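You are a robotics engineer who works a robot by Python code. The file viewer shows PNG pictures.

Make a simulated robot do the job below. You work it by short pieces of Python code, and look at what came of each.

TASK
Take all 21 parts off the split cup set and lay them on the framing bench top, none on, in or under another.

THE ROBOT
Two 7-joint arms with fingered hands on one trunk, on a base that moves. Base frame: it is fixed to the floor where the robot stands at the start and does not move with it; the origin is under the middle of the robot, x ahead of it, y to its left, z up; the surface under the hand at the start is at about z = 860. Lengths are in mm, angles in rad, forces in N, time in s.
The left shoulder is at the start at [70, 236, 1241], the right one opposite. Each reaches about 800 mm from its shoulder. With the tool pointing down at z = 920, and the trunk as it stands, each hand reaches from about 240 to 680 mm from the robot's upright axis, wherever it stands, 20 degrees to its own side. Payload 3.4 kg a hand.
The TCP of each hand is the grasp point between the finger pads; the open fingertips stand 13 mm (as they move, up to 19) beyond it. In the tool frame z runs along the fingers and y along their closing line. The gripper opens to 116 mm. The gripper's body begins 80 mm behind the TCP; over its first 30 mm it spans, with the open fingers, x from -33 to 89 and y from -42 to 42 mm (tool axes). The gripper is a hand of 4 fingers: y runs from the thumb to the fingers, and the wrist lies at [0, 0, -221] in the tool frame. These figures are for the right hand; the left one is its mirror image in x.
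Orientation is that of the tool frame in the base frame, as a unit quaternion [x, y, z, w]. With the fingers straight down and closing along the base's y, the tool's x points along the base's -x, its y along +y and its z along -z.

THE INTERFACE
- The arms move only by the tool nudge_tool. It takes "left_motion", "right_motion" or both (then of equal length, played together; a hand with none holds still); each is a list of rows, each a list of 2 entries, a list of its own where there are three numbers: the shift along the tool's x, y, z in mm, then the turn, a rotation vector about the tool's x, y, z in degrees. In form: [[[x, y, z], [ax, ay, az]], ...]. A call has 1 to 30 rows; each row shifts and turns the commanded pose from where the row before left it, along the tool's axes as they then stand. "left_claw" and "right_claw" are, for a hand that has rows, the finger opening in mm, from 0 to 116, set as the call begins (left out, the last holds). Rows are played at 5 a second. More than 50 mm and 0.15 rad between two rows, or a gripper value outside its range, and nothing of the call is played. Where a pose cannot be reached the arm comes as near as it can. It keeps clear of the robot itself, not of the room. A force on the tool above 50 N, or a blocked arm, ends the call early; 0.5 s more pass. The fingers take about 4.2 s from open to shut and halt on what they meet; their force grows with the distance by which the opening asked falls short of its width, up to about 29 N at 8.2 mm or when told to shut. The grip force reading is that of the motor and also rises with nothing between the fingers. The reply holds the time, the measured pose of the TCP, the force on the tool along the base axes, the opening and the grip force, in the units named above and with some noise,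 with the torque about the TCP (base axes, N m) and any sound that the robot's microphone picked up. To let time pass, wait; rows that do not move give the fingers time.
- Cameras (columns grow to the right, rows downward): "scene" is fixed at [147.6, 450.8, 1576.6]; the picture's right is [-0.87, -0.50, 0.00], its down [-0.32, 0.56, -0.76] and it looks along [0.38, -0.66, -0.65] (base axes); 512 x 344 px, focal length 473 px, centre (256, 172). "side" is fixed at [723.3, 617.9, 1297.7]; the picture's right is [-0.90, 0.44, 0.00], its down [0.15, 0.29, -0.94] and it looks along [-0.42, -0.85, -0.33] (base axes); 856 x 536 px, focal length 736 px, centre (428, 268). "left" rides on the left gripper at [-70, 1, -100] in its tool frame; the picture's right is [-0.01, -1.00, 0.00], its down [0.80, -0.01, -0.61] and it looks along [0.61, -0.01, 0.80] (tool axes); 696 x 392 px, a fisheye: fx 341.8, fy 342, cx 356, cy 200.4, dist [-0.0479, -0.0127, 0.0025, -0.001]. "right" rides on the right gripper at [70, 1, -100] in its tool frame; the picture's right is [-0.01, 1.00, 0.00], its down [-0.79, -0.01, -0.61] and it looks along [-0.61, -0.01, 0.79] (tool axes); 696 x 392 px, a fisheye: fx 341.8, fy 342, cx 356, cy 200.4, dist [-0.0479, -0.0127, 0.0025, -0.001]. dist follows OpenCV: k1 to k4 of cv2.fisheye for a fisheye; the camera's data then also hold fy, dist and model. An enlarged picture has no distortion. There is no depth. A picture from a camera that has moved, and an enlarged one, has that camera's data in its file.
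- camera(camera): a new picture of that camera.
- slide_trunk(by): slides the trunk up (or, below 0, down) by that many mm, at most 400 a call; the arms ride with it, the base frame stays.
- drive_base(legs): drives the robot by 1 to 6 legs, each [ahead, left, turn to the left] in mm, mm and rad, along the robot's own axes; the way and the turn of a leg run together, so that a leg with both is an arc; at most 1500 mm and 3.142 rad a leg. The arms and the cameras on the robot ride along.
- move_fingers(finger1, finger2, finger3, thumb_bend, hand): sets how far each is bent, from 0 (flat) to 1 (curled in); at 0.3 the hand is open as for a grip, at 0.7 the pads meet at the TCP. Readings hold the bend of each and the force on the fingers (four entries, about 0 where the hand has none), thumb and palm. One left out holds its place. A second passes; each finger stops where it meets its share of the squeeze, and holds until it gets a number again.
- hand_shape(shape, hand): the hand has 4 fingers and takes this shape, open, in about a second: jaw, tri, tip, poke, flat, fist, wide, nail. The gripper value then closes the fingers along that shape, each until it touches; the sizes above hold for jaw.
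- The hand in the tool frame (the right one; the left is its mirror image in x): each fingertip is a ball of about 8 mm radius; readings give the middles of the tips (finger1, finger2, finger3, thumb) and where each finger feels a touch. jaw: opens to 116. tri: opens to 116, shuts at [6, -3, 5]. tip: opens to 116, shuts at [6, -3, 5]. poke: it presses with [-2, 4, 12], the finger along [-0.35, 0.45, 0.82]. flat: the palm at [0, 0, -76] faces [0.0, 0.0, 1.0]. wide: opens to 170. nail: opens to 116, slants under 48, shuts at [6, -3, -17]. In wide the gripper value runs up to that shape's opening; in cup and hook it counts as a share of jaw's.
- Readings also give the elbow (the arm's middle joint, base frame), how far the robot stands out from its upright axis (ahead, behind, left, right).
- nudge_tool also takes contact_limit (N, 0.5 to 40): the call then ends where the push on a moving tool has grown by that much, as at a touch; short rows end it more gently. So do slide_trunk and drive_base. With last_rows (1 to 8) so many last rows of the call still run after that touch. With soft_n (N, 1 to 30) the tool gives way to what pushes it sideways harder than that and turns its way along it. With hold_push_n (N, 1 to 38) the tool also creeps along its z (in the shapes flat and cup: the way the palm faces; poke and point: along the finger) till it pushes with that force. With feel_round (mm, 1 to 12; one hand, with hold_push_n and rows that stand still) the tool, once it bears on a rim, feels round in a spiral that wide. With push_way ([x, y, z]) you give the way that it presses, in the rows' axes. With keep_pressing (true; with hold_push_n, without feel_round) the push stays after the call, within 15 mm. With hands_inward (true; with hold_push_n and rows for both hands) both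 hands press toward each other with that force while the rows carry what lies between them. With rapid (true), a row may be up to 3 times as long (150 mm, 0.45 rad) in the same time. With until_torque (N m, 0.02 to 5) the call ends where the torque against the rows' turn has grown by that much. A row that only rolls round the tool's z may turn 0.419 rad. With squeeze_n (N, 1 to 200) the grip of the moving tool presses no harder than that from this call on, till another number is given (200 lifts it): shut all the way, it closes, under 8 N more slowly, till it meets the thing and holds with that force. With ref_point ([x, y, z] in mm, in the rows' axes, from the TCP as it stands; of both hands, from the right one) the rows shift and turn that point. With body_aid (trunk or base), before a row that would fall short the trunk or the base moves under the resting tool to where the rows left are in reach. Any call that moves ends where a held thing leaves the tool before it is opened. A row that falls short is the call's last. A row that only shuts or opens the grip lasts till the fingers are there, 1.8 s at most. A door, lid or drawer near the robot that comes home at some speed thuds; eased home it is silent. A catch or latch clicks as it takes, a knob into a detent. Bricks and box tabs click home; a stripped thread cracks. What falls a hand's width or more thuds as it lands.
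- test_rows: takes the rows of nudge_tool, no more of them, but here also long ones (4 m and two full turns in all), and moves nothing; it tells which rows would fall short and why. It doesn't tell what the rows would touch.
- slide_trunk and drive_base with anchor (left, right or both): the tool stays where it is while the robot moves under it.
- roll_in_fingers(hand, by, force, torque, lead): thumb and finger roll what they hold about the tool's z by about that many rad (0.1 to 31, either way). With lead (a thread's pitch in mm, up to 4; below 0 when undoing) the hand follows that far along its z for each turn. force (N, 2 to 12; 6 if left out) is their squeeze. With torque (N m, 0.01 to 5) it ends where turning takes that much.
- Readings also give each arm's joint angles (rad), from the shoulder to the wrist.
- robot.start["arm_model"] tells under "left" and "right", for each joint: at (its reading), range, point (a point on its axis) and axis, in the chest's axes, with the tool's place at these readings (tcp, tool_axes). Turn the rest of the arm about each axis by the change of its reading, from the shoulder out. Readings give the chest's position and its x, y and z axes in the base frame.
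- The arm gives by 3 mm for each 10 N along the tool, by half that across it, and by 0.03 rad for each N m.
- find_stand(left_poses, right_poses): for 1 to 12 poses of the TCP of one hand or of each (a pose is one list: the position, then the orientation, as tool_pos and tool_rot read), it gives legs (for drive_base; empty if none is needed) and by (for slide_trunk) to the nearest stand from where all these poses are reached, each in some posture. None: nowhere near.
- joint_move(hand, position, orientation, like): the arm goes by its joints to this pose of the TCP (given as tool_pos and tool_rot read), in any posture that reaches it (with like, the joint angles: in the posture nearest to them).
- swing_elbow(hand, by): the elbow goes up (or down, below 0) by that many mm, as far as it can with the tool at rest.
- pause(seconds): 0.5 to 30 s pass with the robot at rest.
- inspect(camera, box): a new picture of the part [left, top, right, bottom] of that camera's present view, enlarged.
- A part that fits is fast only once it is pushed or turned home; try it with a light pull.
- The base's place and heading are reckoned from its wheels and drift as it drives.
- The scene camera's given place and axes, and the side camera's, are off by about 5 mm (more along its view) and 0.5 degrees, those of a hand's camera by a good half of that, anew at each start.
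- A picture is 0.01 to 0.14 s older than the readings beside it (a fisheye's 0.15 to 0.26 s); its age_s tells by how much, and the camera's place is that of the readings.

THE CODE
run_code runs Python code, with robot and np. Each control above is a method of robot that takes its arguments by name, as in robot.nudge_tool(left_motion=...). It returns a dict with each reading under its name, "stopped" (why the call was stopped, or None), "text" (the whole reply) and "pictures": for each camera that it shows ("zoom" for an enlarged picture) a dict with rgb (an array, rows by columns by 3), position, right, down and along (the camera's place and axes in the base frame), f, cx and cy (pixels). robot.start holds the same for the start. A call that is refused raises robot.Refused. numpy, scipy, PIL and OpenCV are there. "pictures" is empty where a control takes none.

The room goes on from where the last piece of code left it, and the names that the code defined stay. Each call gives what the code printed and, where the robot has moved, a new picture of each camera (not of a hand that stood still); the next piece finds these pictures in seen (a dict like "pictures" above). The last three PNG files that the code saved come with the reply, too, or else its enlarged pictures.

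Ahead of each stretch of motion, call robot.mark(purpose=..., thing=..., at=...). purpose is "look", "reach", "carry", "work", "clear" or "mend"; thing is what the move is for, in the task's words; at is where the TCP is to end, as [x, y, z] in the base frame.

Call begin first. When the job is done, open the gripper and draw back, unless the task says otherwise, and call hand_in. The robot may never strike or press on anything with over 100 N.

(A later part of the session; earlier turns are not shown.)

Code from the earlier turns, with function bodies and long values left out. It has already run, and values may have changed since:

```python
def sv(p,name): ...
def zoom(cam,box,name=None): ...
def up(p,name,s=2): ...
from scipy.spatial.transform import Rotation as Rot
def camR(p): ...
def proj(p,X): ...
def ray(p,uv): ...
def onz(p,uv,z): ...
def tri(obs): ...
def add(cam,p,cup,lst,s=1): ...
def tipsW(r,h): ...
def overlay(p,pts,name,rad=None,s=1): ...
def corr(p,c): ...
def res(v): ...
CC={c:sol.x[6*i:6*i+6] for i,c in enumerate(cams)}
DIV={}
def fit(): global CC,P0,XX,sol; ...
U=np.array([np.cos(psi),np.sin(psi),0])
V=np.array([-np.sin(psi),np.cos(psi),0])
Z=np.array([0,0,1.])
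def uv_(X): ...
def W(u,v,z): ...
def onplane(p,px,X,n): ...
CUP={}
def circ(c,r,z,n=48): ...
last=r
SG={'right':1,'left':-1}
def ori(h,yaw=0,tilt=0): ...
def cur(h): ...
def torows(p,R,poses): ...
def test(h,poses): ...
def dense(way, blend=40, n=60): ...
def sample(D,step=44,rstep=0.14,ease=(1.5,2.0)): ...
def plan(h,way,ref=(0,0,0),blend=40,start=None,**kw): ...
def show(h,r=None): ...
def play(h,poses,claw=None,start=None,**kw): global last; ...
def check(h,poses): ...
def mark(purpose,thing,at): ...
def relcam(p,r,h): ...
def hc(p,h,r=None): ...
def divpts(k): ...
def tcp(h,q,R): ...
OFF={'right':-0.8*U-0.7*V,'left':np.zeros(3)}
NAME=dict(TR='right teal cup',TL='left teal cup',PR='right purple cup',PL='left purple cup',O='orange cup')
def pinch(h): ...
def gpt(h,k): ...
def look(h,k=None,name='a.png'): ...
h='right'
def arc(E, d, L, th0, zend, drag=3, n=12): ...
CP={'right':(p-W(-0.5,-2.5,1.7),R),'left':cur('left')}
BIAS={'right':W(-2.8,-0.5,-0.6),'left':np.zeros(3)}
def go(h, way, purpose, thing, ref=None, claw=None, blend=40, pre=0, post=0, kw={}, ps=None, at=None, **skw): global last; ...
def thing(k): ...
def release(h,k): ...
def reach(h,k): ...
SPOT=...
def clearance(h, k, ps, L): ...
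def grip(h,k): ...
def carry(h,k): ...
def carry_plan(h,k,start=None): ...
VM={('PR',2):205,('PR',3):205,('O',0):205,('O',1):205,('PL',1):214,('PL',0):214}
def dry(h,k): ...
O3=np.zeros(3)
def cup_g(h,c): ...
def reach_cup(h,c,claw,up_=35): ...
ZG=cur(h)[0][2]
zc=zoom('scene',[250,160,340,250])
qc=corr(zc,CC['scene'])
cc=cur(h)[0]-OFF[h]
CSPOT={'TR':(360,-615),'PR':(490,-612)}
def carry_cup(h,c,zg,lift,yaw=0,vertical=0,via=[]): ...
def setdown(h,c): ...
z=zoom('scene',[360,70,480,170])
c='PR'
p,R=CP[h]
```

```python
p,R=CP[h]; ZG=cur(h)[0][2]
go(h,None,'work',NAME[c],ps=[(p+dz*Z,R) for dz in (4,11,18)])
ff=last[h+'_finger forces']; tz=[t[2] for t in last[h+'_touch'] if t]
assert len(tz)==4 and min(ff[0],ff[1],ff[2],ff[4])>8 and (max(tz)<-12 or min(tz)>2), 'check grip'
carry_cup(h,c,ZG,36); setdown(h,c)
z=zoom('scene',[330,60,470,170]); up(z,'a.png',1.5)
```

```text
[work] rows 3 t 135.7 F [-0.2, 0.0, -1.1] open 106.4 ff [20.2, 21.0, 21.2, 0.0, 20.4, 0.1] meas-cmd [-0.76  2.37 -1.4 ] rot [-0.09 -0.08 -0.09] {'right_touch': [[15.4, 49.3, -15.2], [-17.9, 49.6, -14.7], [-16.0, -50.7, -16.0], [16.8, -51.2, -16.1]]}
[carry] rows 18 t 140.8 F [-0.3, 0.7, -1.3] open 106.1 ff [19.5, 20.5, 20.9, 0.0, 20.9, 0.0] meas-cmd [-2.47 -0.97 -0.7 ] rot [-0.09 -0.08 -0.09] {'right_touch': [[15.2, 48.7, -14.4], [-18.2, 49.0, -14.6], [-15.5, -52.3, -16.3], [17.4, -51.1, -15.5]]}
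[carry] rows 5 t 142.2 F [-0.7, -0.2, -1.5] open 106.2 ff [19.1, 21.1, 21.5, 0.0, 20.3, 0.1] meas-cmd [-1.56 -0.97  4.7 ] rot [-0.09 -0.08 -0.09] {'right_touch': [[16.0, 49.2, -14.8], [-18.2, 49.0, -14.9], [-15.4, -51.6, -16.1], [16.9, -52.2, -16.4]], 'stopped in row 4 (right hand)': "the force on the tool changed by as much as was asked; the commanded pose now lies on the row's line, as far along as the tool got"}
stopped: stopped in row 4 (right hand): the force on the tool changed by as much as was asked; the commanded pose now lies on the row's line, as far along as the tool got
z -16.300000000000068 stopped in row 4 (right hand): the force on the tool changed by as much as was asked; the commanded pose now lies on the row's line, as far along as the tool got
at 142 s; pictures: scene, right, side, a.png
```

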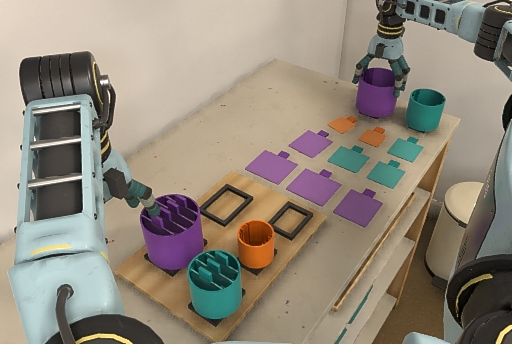

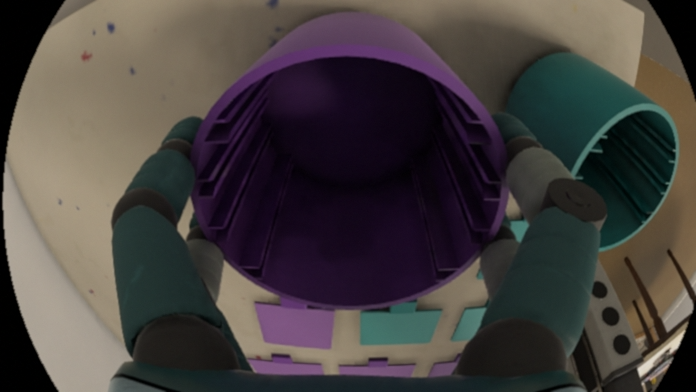

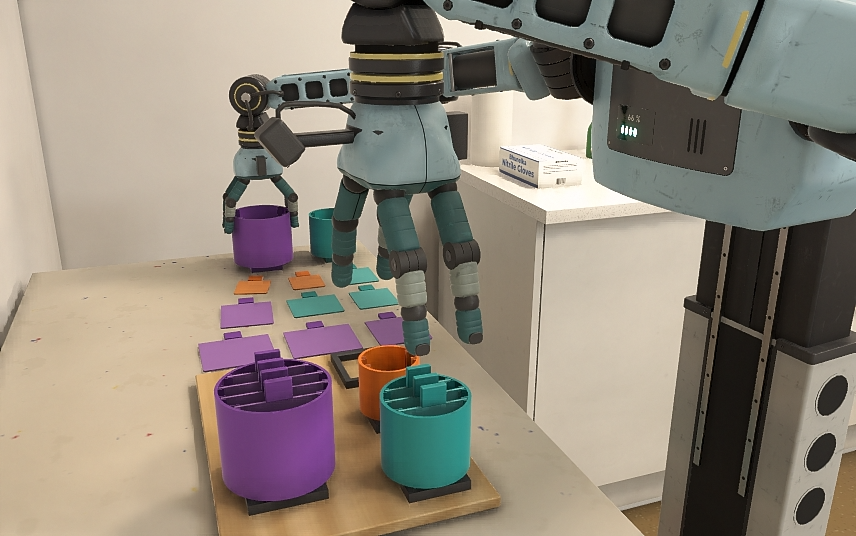

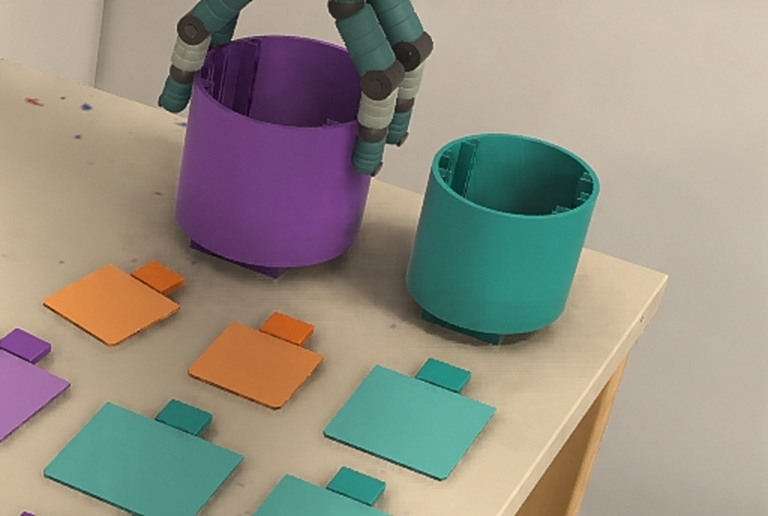

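```python
go(h,None,'clear',NAME[c],claw=116,pre=1)
CP[h]=(cur(h)[0],CP[h][1]); p,R=CP[h]
go(h,[(p+85*Z,ori(h)),(W(455,-520,1100),ori(h))],'clear',NAME[c],ref=O3,blend=35,ease=(4,2))
h='left'; CP[h]=cur(h)
SPOT.update({('TL',2):(538,432,-12),('TL',1):(445,428,0),('TL',0):(350,428,0),('PL',3):(662,255,-90),('PL',2):(582,303,0),('PL',1):(465,303,0),('PL',0):(355,303,0)})
VM[('PL',3)]=215
for kk in [('TL',2),('TL',1),('TL',0),('PL',3),('PL',2),('PL',1),('PL',0)]: dry(h,kk)
CSPOT.update({'TL':(355,512),'PL':(478,518),'O':(408,604)})
for c_,zz in (('TL',923),('PL',940),('O',912)):
    print(c_,robot.test_rows(left_motion=torows(*CP[h],[(W(500,150,1000),ori(h)),(W(*CSPOT[c_],zz+50),ori(h)),(W(*CSPOT[c_],zz-5),ori(h))]))['text'].split('\n')[0])
```

```text
[clear] rows 1 t 143.8 F [0.9, -1.2, 2.2] open 113.6 ff [0.9, 1.2, 1.9, 0.0, 1.5, 0.0] meas-cmd [-2.04 -0.32  0.4 ] rot [ 0.15 -0.17 -0.  ] {'right_touch': [[14.8, 50.0, -15.7], [-17.4, 48.6, -15.5], [-16.9, -51.9, -15.5], [17.2, -50.8, -15.5]]}
[clear] rows 8 t 146.1 F [0.3, 0.1, 0.8] open 115.4 ff [0.0, 0.1, 0.0, 0.1, 0.0, 0.1] meas-cmd [ 1.1  -2.55  0.7 ] rot [ 0.    0.   -0.09] {}
('TL', 2) 20 (np.float64(10.173971283305242), "('TL', 1)") every row is in reach
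('TL', 1) 19 (np.float64(10.170976864706697), "('TL', 0)") every row is in reach
('TL', 0) 18 (np.float64(15.063410911520123), 'TL') every row is in reach
('PL', 3) 25 (np.float64(12.129983382507524), "('PL', 2)") left hand would fall short: row 9, 10, 11, 12, 13, 14, 15, 16 (row 9: the arm is stretched; short by 11.0 mm and 0.07 rad; another posture of the arm 
('PL', 2) 19 (np.float64(12.550325015755579), "('PL', 1)") left hand would fall short: row 20 (row 20: the arm is stretched; short by 5.0 mm and 0.0 rad; the last pose is in reach with the trunk moved by -50.0
('PL', 1) 20 (np.float64(12.853996491132374), "('PL', 0)") every row is in reach
('PL', 0) 20 (np.float64(20.56120015248623), 'PL') every row is in reach
TL every row is in reach
PL every row is in reach
O every row is in reach
at 146 s; pictures: scene, right, side
```

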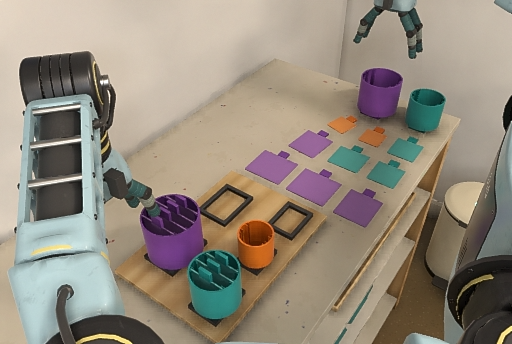

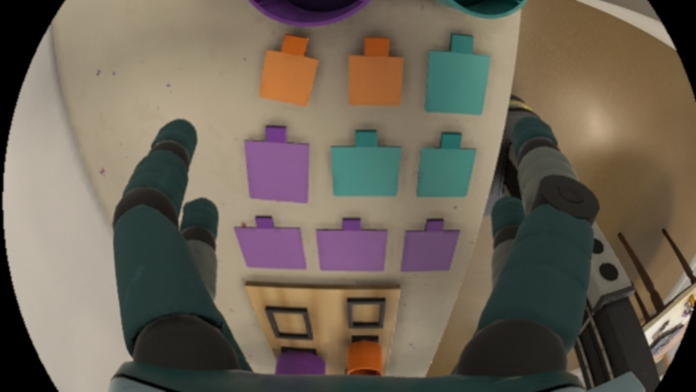

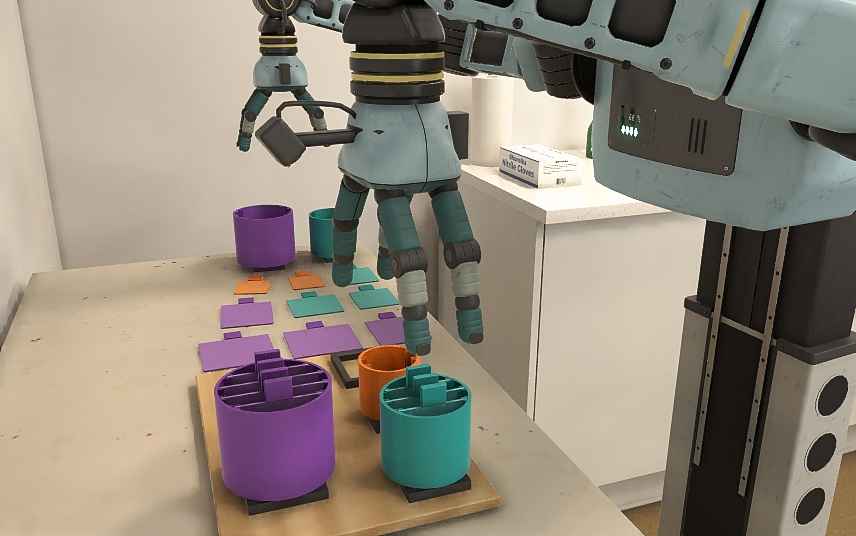

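```python
SPOT.update({('TL',2):(350,530,0),('TL',1):(444,418,0),('TL',0):(350,418,0),('PL',3):(540,436,-14),('PL',2):(574,303,-7),('PL',1):(461,300,0),('PL',0):(353,300,0)})
del VM[('PL',3)]
for kk in [('TL',2),('TL',1),('TL',0),('PL',3),('PL',2),('PL',1),('PL',0)]: dry(h,kk)
from scipy.spatial.distance import cdist
def outline(h,k):
    u_,v_,yaw=SPOT[k]; L=DIV[k]['h']+13; d=Rot.from_euler('z',SG[h]*yaw,degrees=True).apply(-SG[h]*V); e=np.cross(d,Z); w=DIV[k]['w']/2; P=W(u_,v_,860)
    c=[P+a*d+b*e for a,b in [(8,12),(-13,12),(-13,w),(-L,w),(-L,-w),(-13,-w),(-13,-12),(8,-12),(8,12)]]
    return np.vstack([np.linspace(a,b,40) for a,b in zip(c[:-1],c[1:])])
OL={k:outline('left',k) for k in SPOT if k[0][-1]=='L'}
CSPOT.update({'TL':(375,604),'PL':(470,520),'O':(341,5)})
for c_ in ('TL','PL'): OL[c_]=circ(W(*CSPOT[c_],860),CUP[c_]['r'],860,100)
for a in OL: print(a,min((round(cdist(OL[a],OL[b]).min()),str(b)) for b in OL if b!=a),uv_(OL[a]).min(0)[:2],uv_(OL[a]).max(0)[:2])
```

```text
('TL', 2) 21 (np.float64(9.764943897464866), "('TL', 1)") every row is in reach
('TL', 1) 19 (np.float64(10.505049711450821), "('TL', 0)") every row is in reach
('TL', 0) 18 (np.float64(14.185732195829246), 'TL') every row is in reach
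('PL', 3) 22 (np.float64(12.609753277191539), "('PL', 2)") every row is in reach
('PL', 2) 19 (np.float64(12.489809781471896), "('PL', 1)") every row is in reach
('PL', 1) 20 (np.float64(12.985721683641831), "('PL', 0)") every row is in reach
('PL', 0) 20 (np.float64(16.198106488189637), 'PL') every row is in reach
('TL', 2) (22, "('TL', 0)") [316.7 447.7] [383.3 538. ]
('TL', 1) (22, "('TL', 0)") [404.8 335.7] [483.2 426. ]
('TL', 0) (22, "('TL', 1)") [316.95 335.7 ] [383.05 426.  ]
('PL', 3) (24, "('TL', 1)") [506.03 332.63] [600.58 446.67]
('PL', 2) (19, "('PL', 1)") [527.99 200.88] [633.41 312.4 ]
('PL', 1) (19, "('PL', 2)") [413.05 203.  ] [508.95 308.  ]
('PL', 0) (22, "('PL', 1)") [314.65 203.  ] [391.35 308.  ]
TL (25, "('TL', 2)") [332.51 561.51] [417.49 646.49]
PL (32, 'TL') [417.51 467.51] [522.49 572.49]
at 146 s; pictures: scene, side
```

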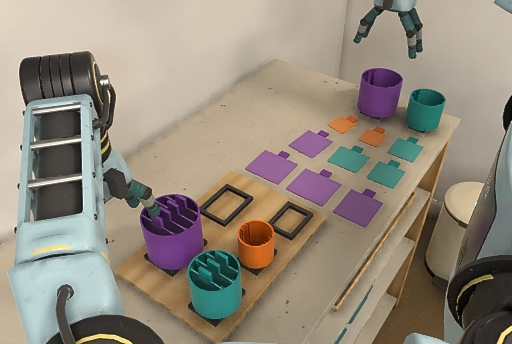

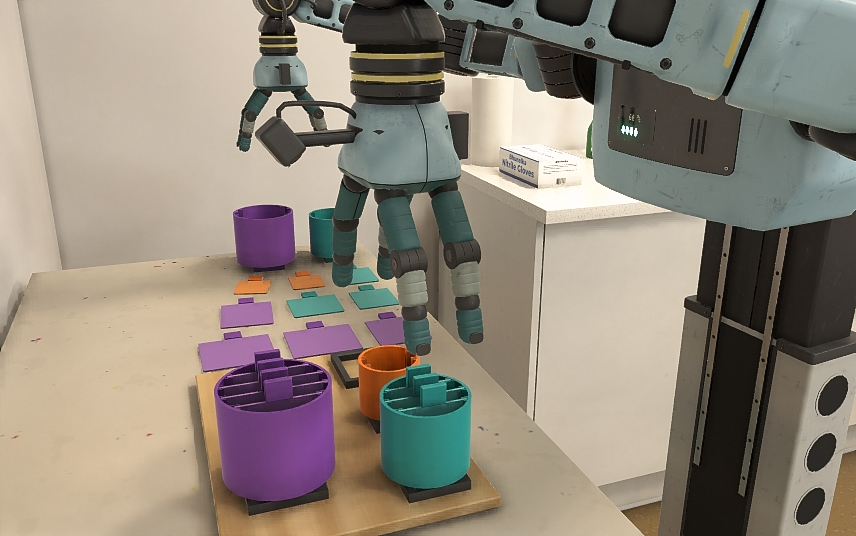

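```python
k=('TL',2); OFF[h]=0.3*U-0.3*V; g=gpt(h,k)+1.5*Z
mark('reach',thing(k),tcp(h,g,ori(h))[0]); last=robot.hand_shape(shape='tip',hand='left'); CP[h]=cur(h)
go(h,[(g+50*Z,ori(h)),(g,ori(h))],'reach',thing(k),claw=40,blend=24,step=30,ease=(1.5,4))
print('pinch-goal',uv_(pinch(h)-gpt(h,k)))
z=look(h,k)
z=zoom('side',[355,330,498,420]); overlay(corr(z,CC['side']),np.vstack([tipsW(last,h),divpts(k)]),'b.png',None)
```

```text
[reach] rows 15 t 151.1 F [-0.1, -0.5, 0.5] open 39.5 ff [0.0, 0.1, 0.0, 0.0, 0.1, 0.0] meas-cmd [-1.73 -0.83  1.1 ] rot [ 0.32 -0.02  0.07] {}
pinch-goal [-1.68 -0.83  2.61]
at 151 s; pictures: scene, left, side, a.png, b.png
```

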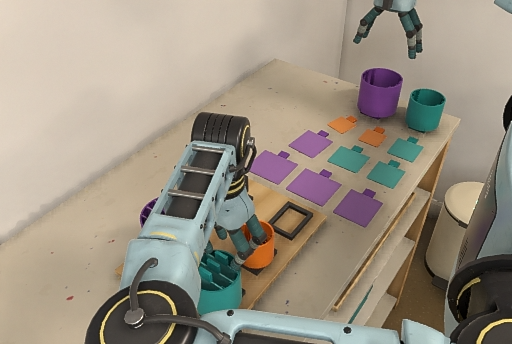

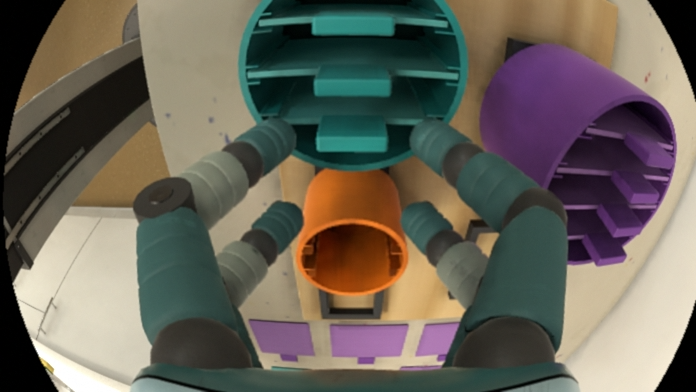

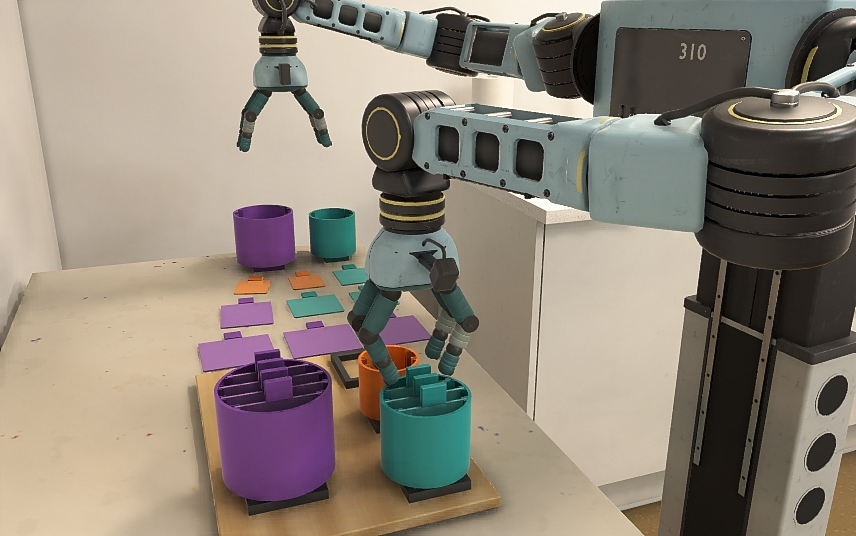

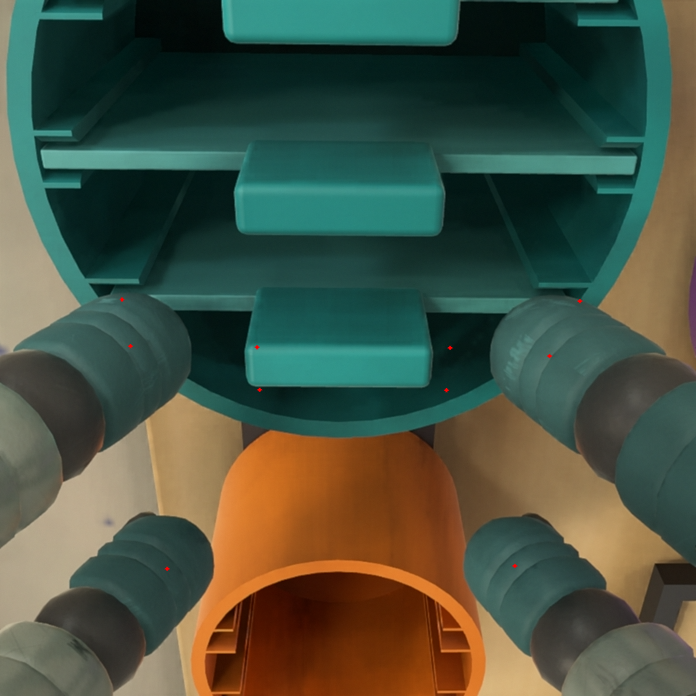

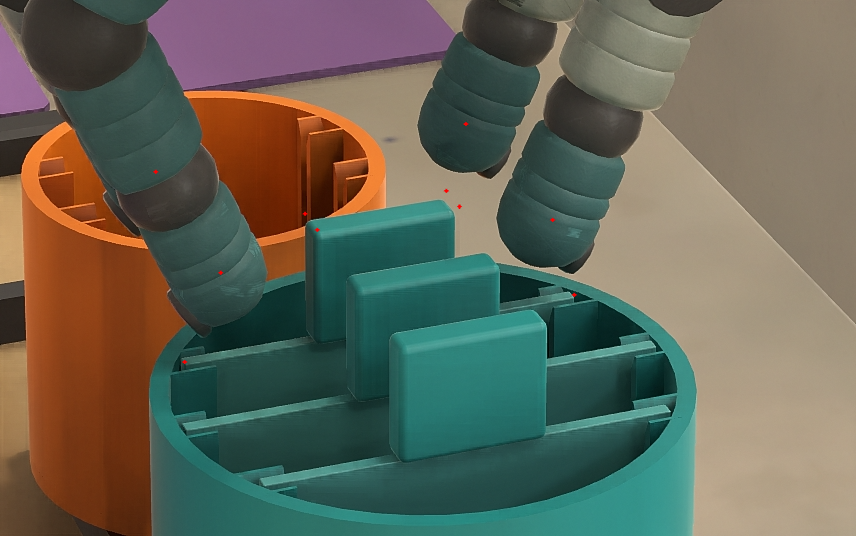

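```python
OFF[h]=-1.2*U-0.5*V
grip(h,k); carry(h,k); release(h,k)
z=robot.camera(camera='left')['pictures']['left']; sv(z,'b.png')
BIAS[h]=W(-0.8,-0.5,0.3)
k=('TL',1); reach(h,k); z=look(h,k)
```

```text
[reach] rows 5 t 152.3 F [0.3, 0.4, 1.2] open 17.4 ff [14.1, 0.0, 0.0, 0.1, 14.5, 0.0] meas-cmd [-1.13  0.14  0.92] rot [ 0.16 -0.01  0.07] {'left_touch': [[-19.0, 13.1, 3.5], None, None, [-19.6, -10.4, 3.7]]}
pinch-goal [0.41 0.34 0.6 ]
clearance (np.float64(12.072849644248798), "('TL', 1)") 6
[carry] rows 22 t 157.7 F [0.0, 0.8, -0.2] open 17.2 ff [14.8, 0.1, 0.0, 0.1, 14.9, 0.1] meas-cmd [-1.42  2.68 -0.13] rot [-0.03  0.04  0.12] {'left_touch': [[-19.0, 13.0, 4.3], None, None, [-18.1, -11.3, 4.3]]}
pinch [348.61 532.72 872.86]
[clear] rows 1 t 158.9 F [-0.3, 1.0, 0.4] open 40.4 ff [0.1, 0.0, 0.1, 0.0, 0.0, 0.0] meas-cmd [-0.5   2.48  0.17] rot [-0.04 -0.12  0.12] {}
[reach] rows 15 t 162.8 F [0.0, -0.3, -0.3] open 40.7 ff [0.1, 0.0, 0.0, 0.0, 0.0, 0.0] meas-cmd [-0.66 -1.48 -0.2 ] rot [-0.31  0.18 -0.09] {}
pinch-goal [ 0.09 -0.99 -0.56]
at 163 s; pictures: scene, left, side, b.png, a.png
```

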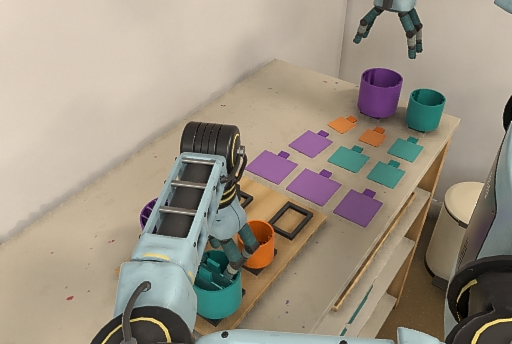

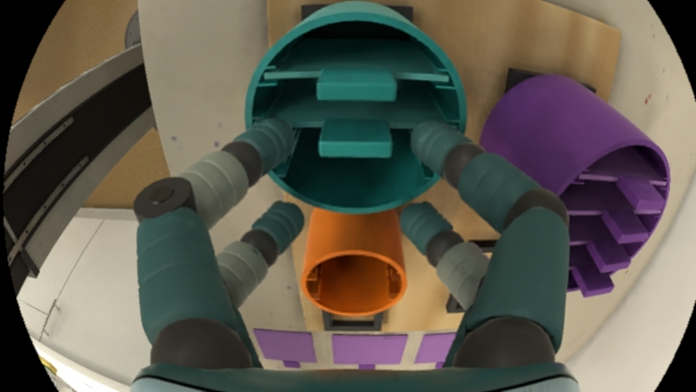

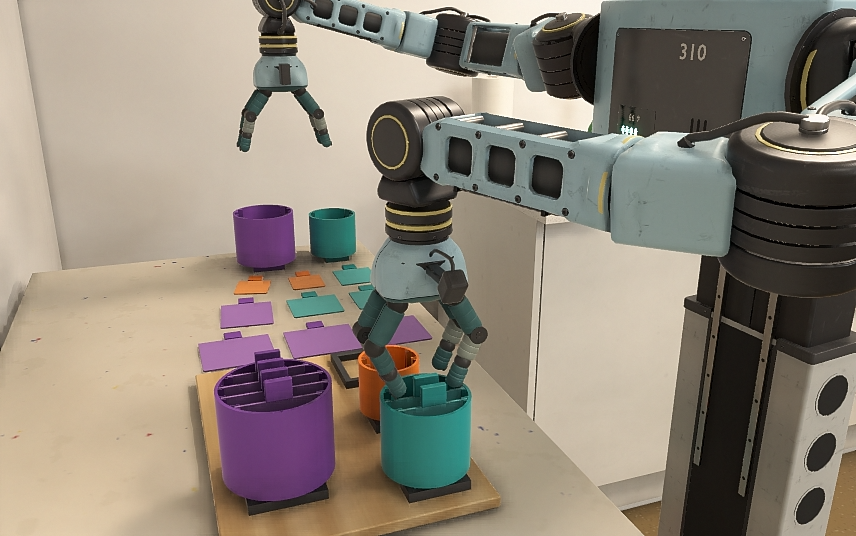

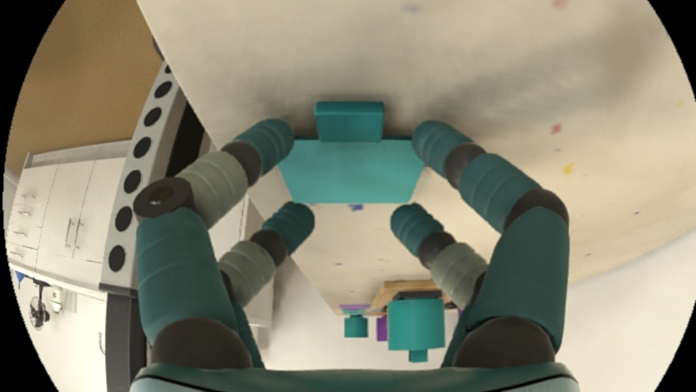

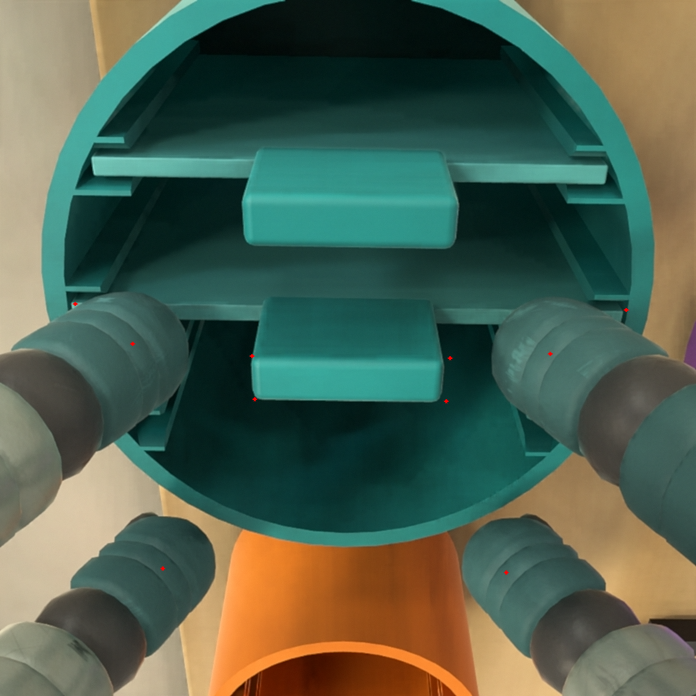

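```python
OFF[h]=-0.8*U-0.8*V
def cycle(h,k,knext,bias=None):
    grip(h,k); carry(h,k); release(h,k)
    sv(robot.camera(camera=h)['pictures'][h],'b.png')
    if bias is not None: BIAS[h]=bias
    if knext: reach(h,knext); look(h,knext)
cycle(h,k,('TL',0)); k=('TL',0)
```

```text
[reach] rows 1 t 164.1 F [-0.5, 0.2, 0.7] open 16.9 ff [14.8, 0.0, 0.0, 0.1, 15.1, 0.1] meas-cmd [-0.99  0.6  -0.4 ] rot [-0.31  0.18 -0.09] {'left_touch': [[-19.4, 12.0, 4.6], None, None, [-18.5, -12.9, 3.4]]}
pinch-goal [-0.64  1.39 -0.76]
clearance (np.float64(12.905775050169176), "('TL', 0)") 9
[carry] rows 19 t 168.5 F [0.0, 0.4, 0.4] open 17.0 ff [15.1, 0.0, 0.0, 0.0, 15.0, 0.1] meas-cmd [-1.84  1.41  1.17] rot [-0.07 -0.03 -0.06] {'left_touch': [[-19.0, 13.4, 4.8], None, None, [-18.2, -11.3, 3.3]]}
pinch [442.14 419.45 874.18]
[clear] rows 1 t 170.5 F [0.2, 0.0, -0.7] open 41.1 ff [0.1, 0.0, 0.0, 0.0, 0.0, 0.1] meas-cmd [-1.95  1.5   0.77] rot [ 0.02 -0.13 -0.12] {}
[reach] rows 12 t 173.8 F [0.0, -0.6, 0.1] open 41.1 ff [0.0, 0.1, 0.0, 0.1, 0.1, 0.1] meas-cmd [-1.26  0.04 -0.3 ] rot [ 0.    0.   -0.17] {}
pinch-goal [-0.6   1.12 -0.3 ]
at 174 s; pictures: scene, left, side, b.png, a.png
```

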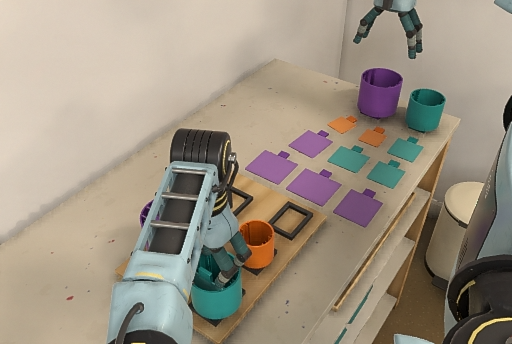

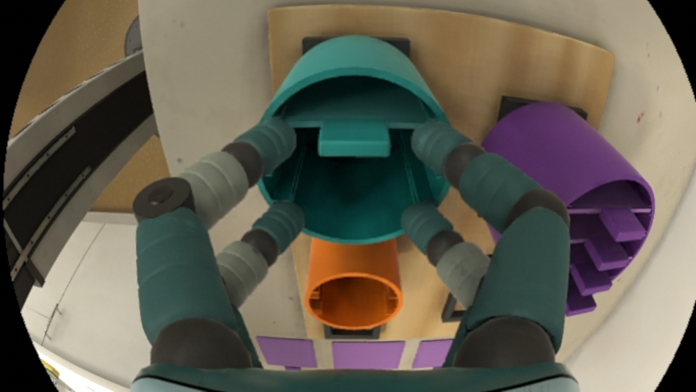

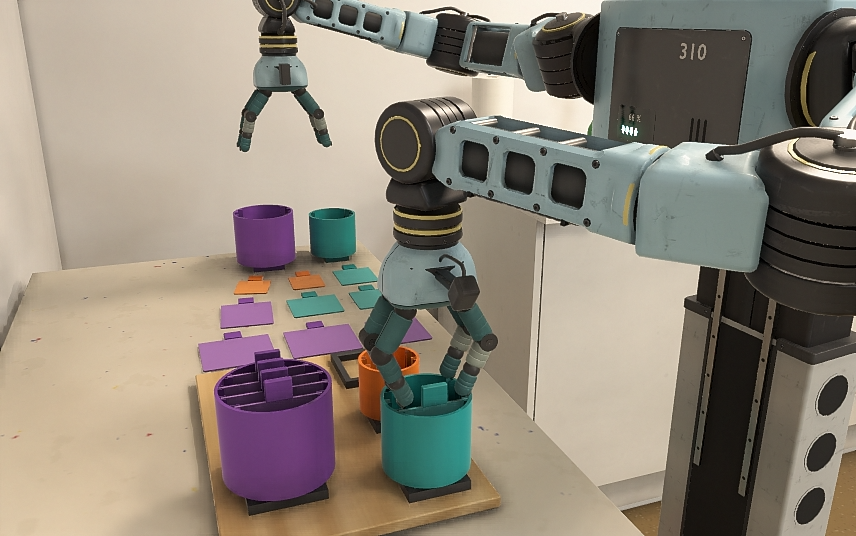

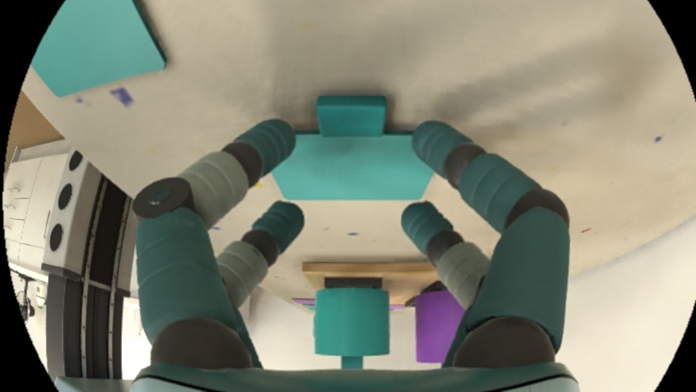

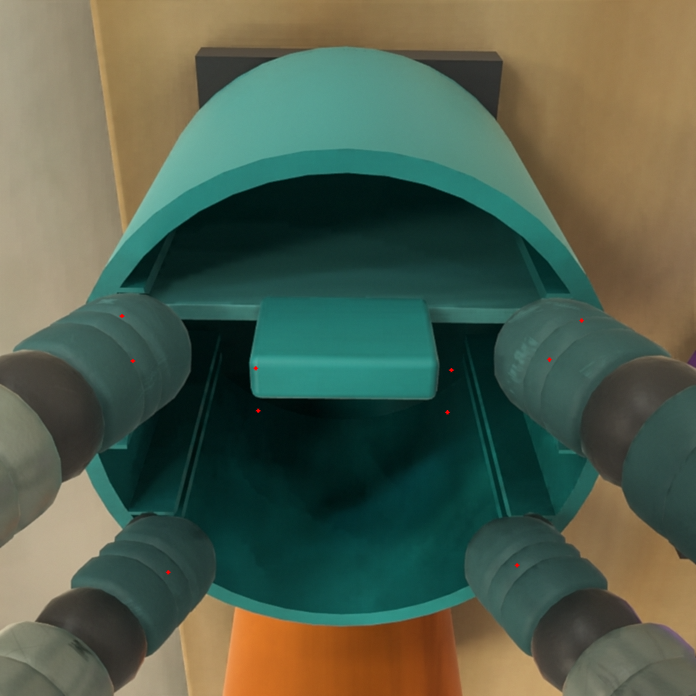

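```python
OFF[h]=-1.0*U-0.0*V
cycle(h,k,('PL',3),W(-0.6,-0.5,-0.8)); k=('PL',3)
```

```text
[reach] rows 1 t 175.1 F [-0.2, -0.3, 0.3] open 18.2 ff [15.0, 0.0, 0.0, 0.0, 15.0, 0.0] meas-cmd [-1.77  1.09  0.4 ] rot [ 0.    0.   -0.17] {'left_touch': [[-18.8, 11.8, 4.4], None, None, [-17.8, -12.3, 3.9]]}
pinch-goal [-0.91  1.37  0.4 ]
clearance (np.float64(14.03709998995214), 'TL') 0
[carry] rows 18 t 179.6 F [1.2, -0.2, 0.0] open 17.9 ff [15.0, 0.0, 0.1, 0.0, 15.2, 0.0] meas-cmd [-1.7   1.48  1.77] rot [-0.29 -0.12 -0.21] {'left_touch': [[-19.2, 12.5, 4.3], None, None, [-18.0, -11.0, 3.9]]}
pinch [348.21 419.55 874.8 ]
[clear] rows 1 t 181.1 F [-0.5, 0.2, 0.4] open 39.1 ff [0.0, 0.0, 0.0, 0.0, 0.1, 0.0] meas-cmd [-2.32  1.61  1.67] rot [-0.24 -0.18 -0.1 ] {}
[reach] rows 15 t 185.5 F [0.3, -0.7, -0.1] open 39.2 ff [0.1, 0.0, 0.0, 0.0, 0.0, 0.0] meas-cmd [-0.74  1.09  2.5 ] rot [-0.09 -0.08 -0.09] {}
pinch-goal [-0.17  1.6   3.33]
at 185 s; pictures: scene, left, side, b.png, a.png
```

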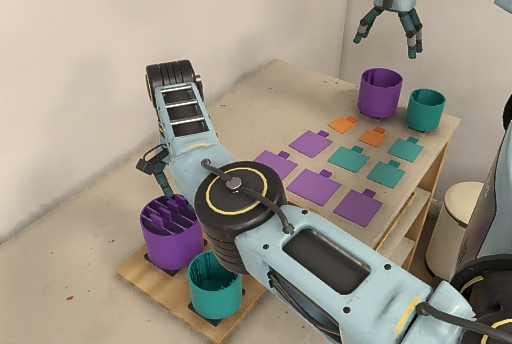

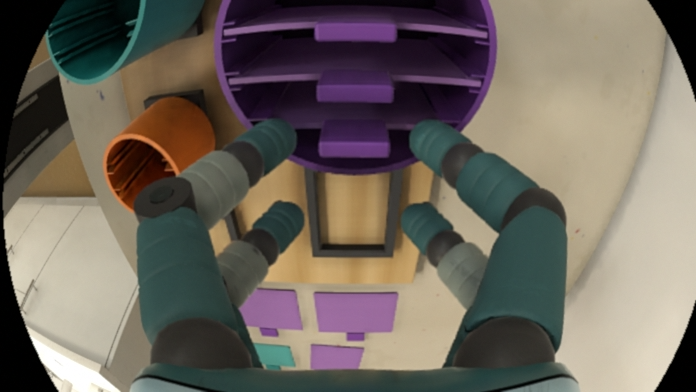

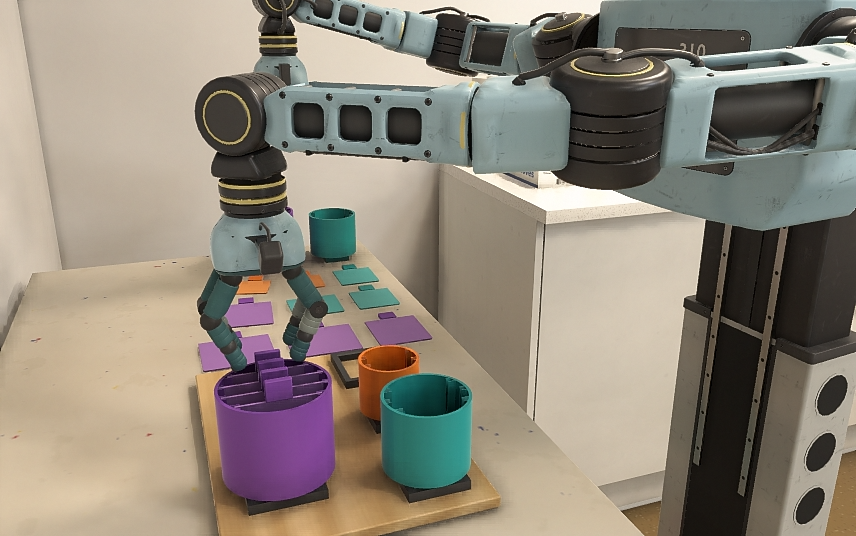

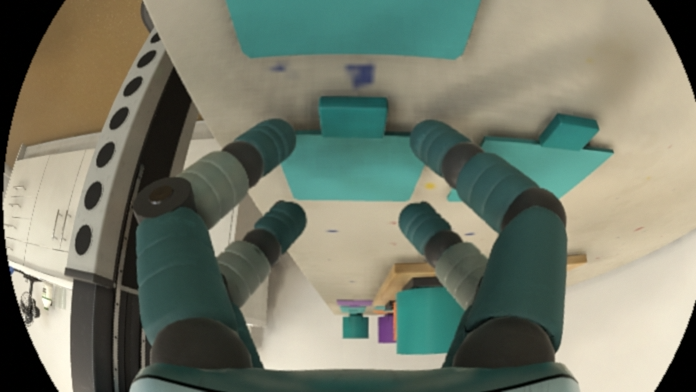

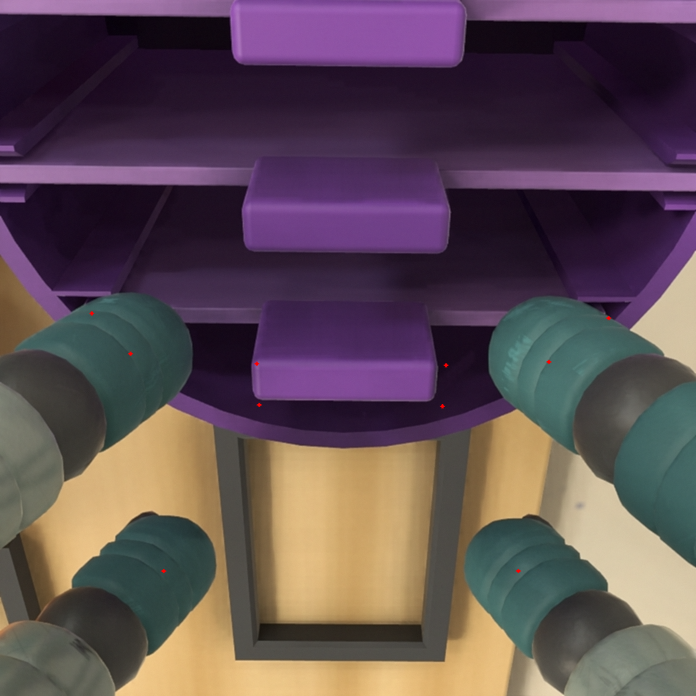

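```python
OFF[h]=-0.8*U-0.1*V
cycle(h,k,('PL',2),W(-0.7,0.6,1.3)); k=('PL',2)
```

```text
[reach] rows 5 t 186.9 F [1.4, 0.2, 0.9] open 13.0 ff [15.8, 0.0, 0.0, 0.0, 16.4, 0.0] meas-cmd [0.32 0.89 1.33] rot [-0.09 -0.24 -0.09] {'left_touch': [[-17.6, 13.4, 5.0], None, None, [-18.3, -11.0, 5.5]]}
pinch-goal [ 0.69  0.31 -0.12]
clearance (np.float64(12.410943470660822), "('PL', 2)") 0
[carry] rows 22 t 192.0 F [0.3, -0.4, 0.0] open 13.0 ff [16.3, 0.1, 0.0, 0.1, 16.2, 0.0] meas-cmd [-1.99  1.55  0.87] rot [-0.11 -0.18 -0.09] {'left_touch': [[-18.8, 14.1, 4.9], None, None, [-18.1, -9.5, 4.9]]}
pinch [537.92 437.77 873.92]
[clear] rows 1 t 194.2 F [-0.5, -0.3, -0.2] open 39.0 ff [0.0, 0.0, 0.0, 0.1, 0.0, 0.1] meas-cmd [-1.95  2.06  0.27] rot [ 0.   -0.43 -0.13] {}
[reach] rows 14 t 198.2 F [-0.2, 0.7, -0.5] open 39.0 ff [0.0, 0.0, 0.0, 0.0, 0.0, 0.1] meas-cmd [-0.69 -0.67  0.8 ] rot [-0.01 -0.16 -0.09] {}
pinch-goal [-0.02 -1.26 -0.45]
at 198 s; pictures: scene, left, side, b.png, a.png
```

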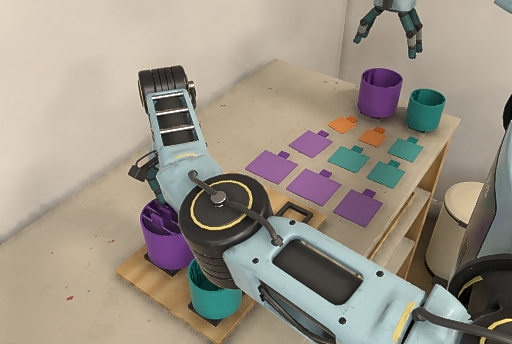

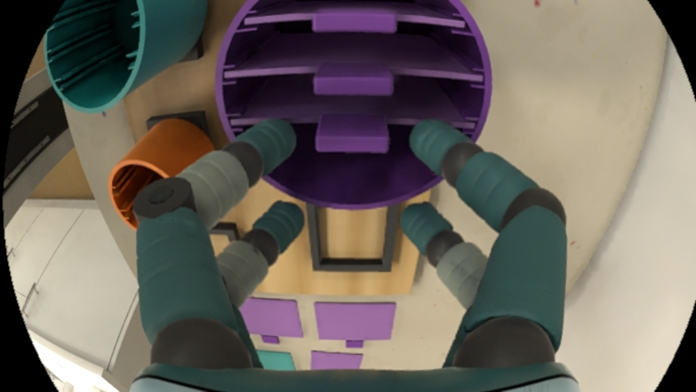

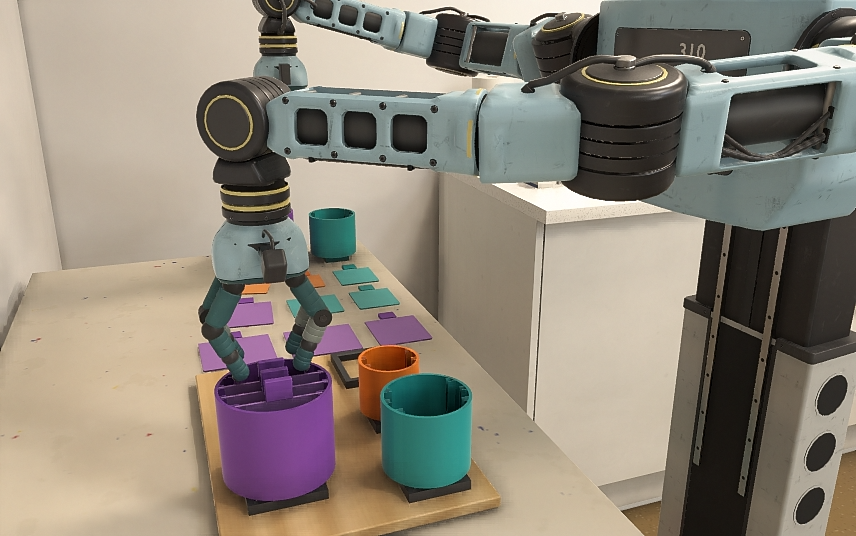

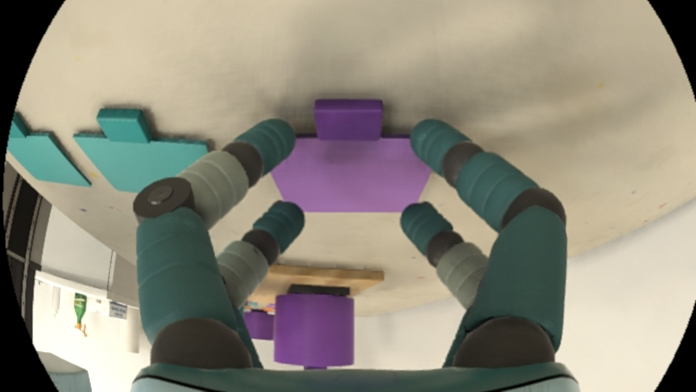

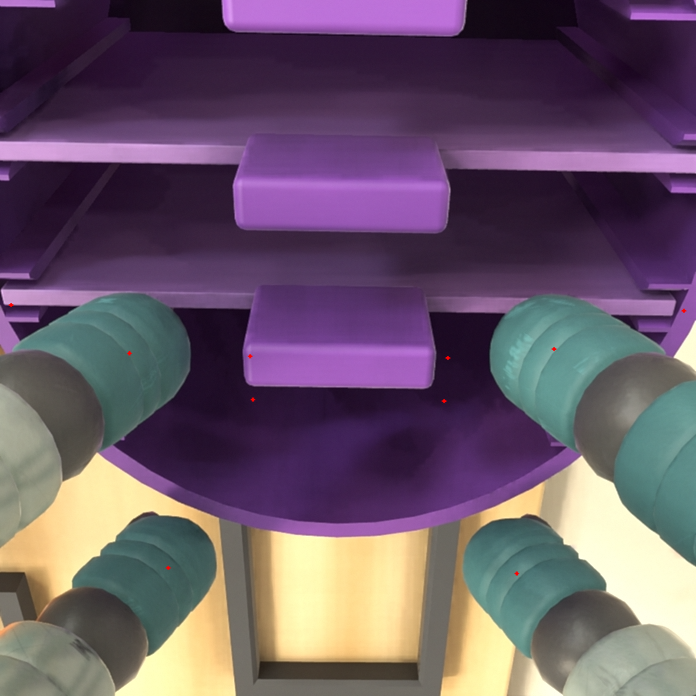

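```python
OFF[h]=-0.9*U+0.4*V
cycle(h,k,('PL',1),W(-0.7,0.0,1.0)); k=('PL',1)
```

```text
[reach] rows 5 t 199.5 F [-0.1, 0.1, -0.6] open 14.7 ff [15.9, 0.1, 0.0, 0.0, 16.3, 0.1] meas-cmd [-1.94 -0.63  1.  ] rot [-0.17 -0.15 -0.09] {'left_touch': [[-19.5, 13.8, 5.5], None, None, [-19.4, -10.6, 4.4]]}
pinch-goal [-1.18 -0.49 -0.25]
clearance (np.float64(12.223187852351442), "('PL', 1)") 0
[carry] rows 19 t 204.3 F [0.2, 1.5, 0.5] open 14.7 ff [16.0, 0.0, 0.0, 0.1, 16.1, 0.1] meas-cmd [-0.82  1.42  1.77] rot [-0.24 -0.08 -0.15] {'left_touch': [[-19.0, 14.0, 4.5], None, None, [-18.8, -9.3, 3.9]]}
pinch [573.08 304.62 874.79]
[clear] rows 1 t 205.6 F [-0.4, 0.5, 0.1] open 40.7 ff [0.0, 0.0, 0.0, 0.0, 0.1, 0.0] meas-cmd [-0.62  1.35  1.47] rot [-0.24 -0.24 -0.15] {}
[reach] rows 11 t 209.0 F [-0.8, -0.3, 0.3] open 40.7 ff [0.0, 0.0, 0.0, 0.0, 0.0, 0.1] meas-cmd [-0.72  0.55  1.3 ] rot [-0.16  0.01 -0.25] {}
pinch-goal [-0.11  0.55  0.3 ]
at 209 s; pictures: scene, left, side, b.png, a.png
```

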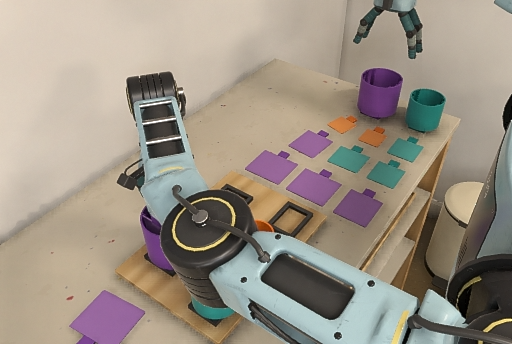

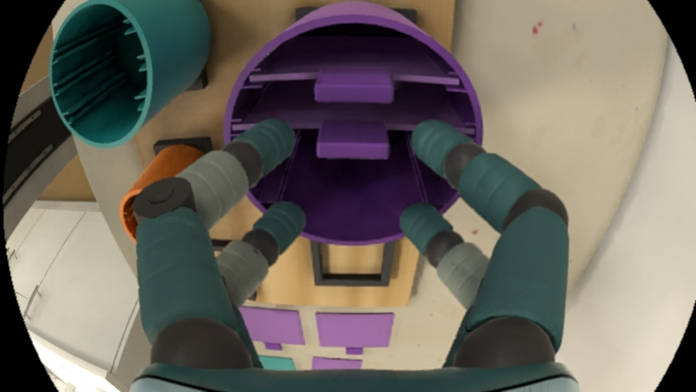

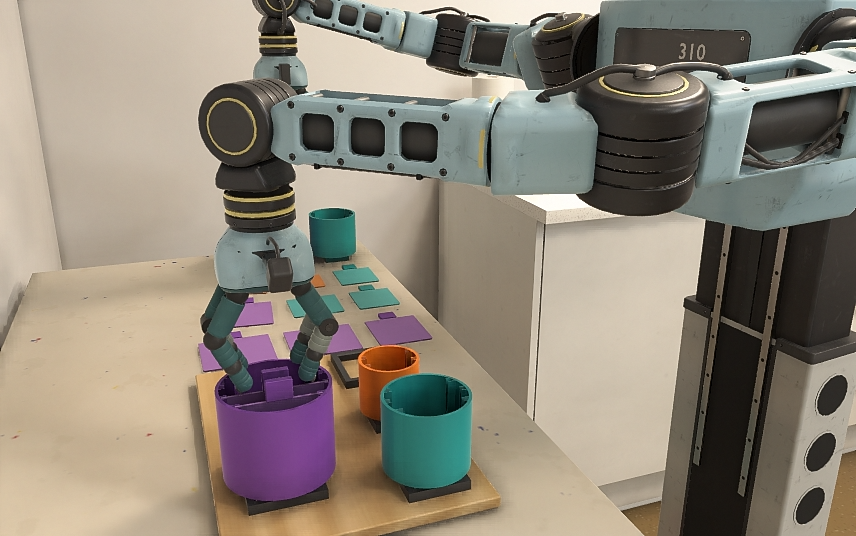

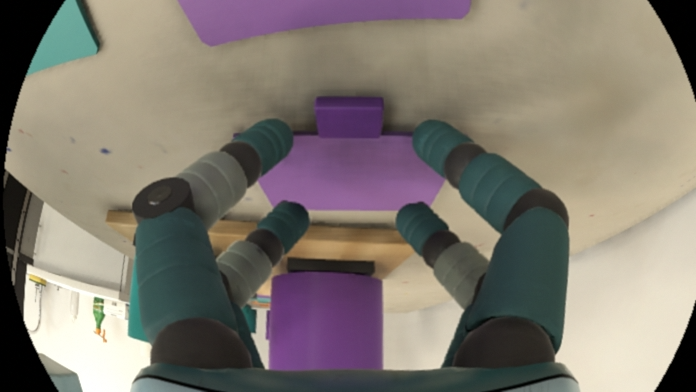

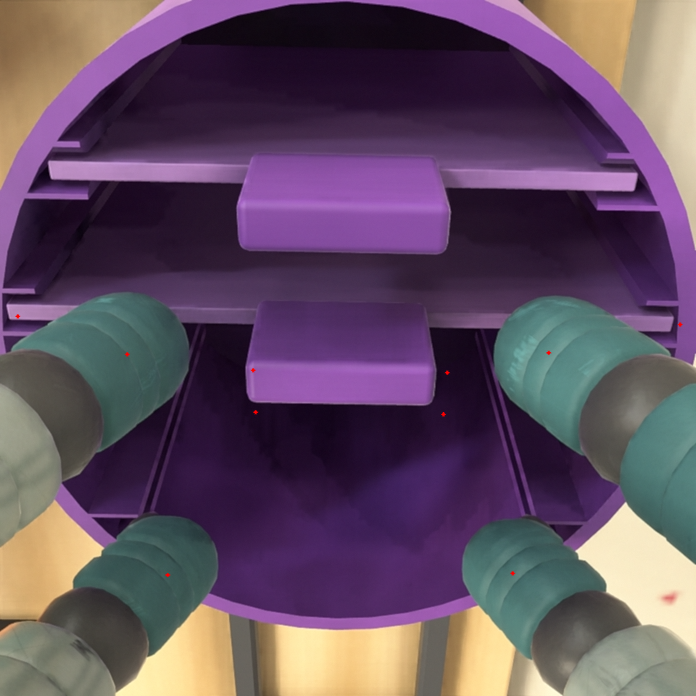

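```python
cycle(h,k,('PL',0),W(-0.7,0.3,1.1)); k=('PL',0)
```

```text
[reach] rows 1 t 210.1 F [0.8, -1.0, 0.4] open 20.1 ff [14.4, 0.1, 0.0, 0.0, 14.3, 0.0] meas-cmd [-0.86  0.94  1.1 ] rot [-0.16  0.01 -0.25] {'left_touch': [[-19.4, 11.7, 4.3], None, None, [-19.2, -12.2, 4.0]]}
pinch-goal [-0.26  0.94  0.1 ]
clearance (np.float64(12.502102515052668), "('PL', 0)") 0
[carry] rows 20 t 215.1 F [-0.4, -0.1, -0.3] open 17.3 ff [14.4, 0.1, 0.0, 0.1, 14.6, 0.0] meas-cmd [-1.52  1.54  1.47] rot [-0.07 -0.03 -0.06] {'left_touch': [[-19.0, 12.6, 5.2], None, None, [-18.6, -11.7, 4.1]]}
pinch [459.46 301.74 874.48]
[clear] rows 1 t 216.3 F [0.2, -0.5, 0.4] open 39.4 ff [0.0, 0.1, 0.0, 0.0, 0.0, 0.0] meas-cmd [-0.68  1.23  1.87] rot [-0.1  -0.21  0.01] {}
[reach] rows 11 t 219.7 F [-0.2, 0.7, 0.5] open 40.3 ff [0.0, 0.1, 0.1, 0.0, 0.0, 0.1] meas-cmd [0.71 1.73 2.1 ] rot [-0.09 -0.08 -0.09] {}
pinch-goal [1.38 1.43 1.03]
at 220 s; pictures: scene, left, side, b.png, a.png
```

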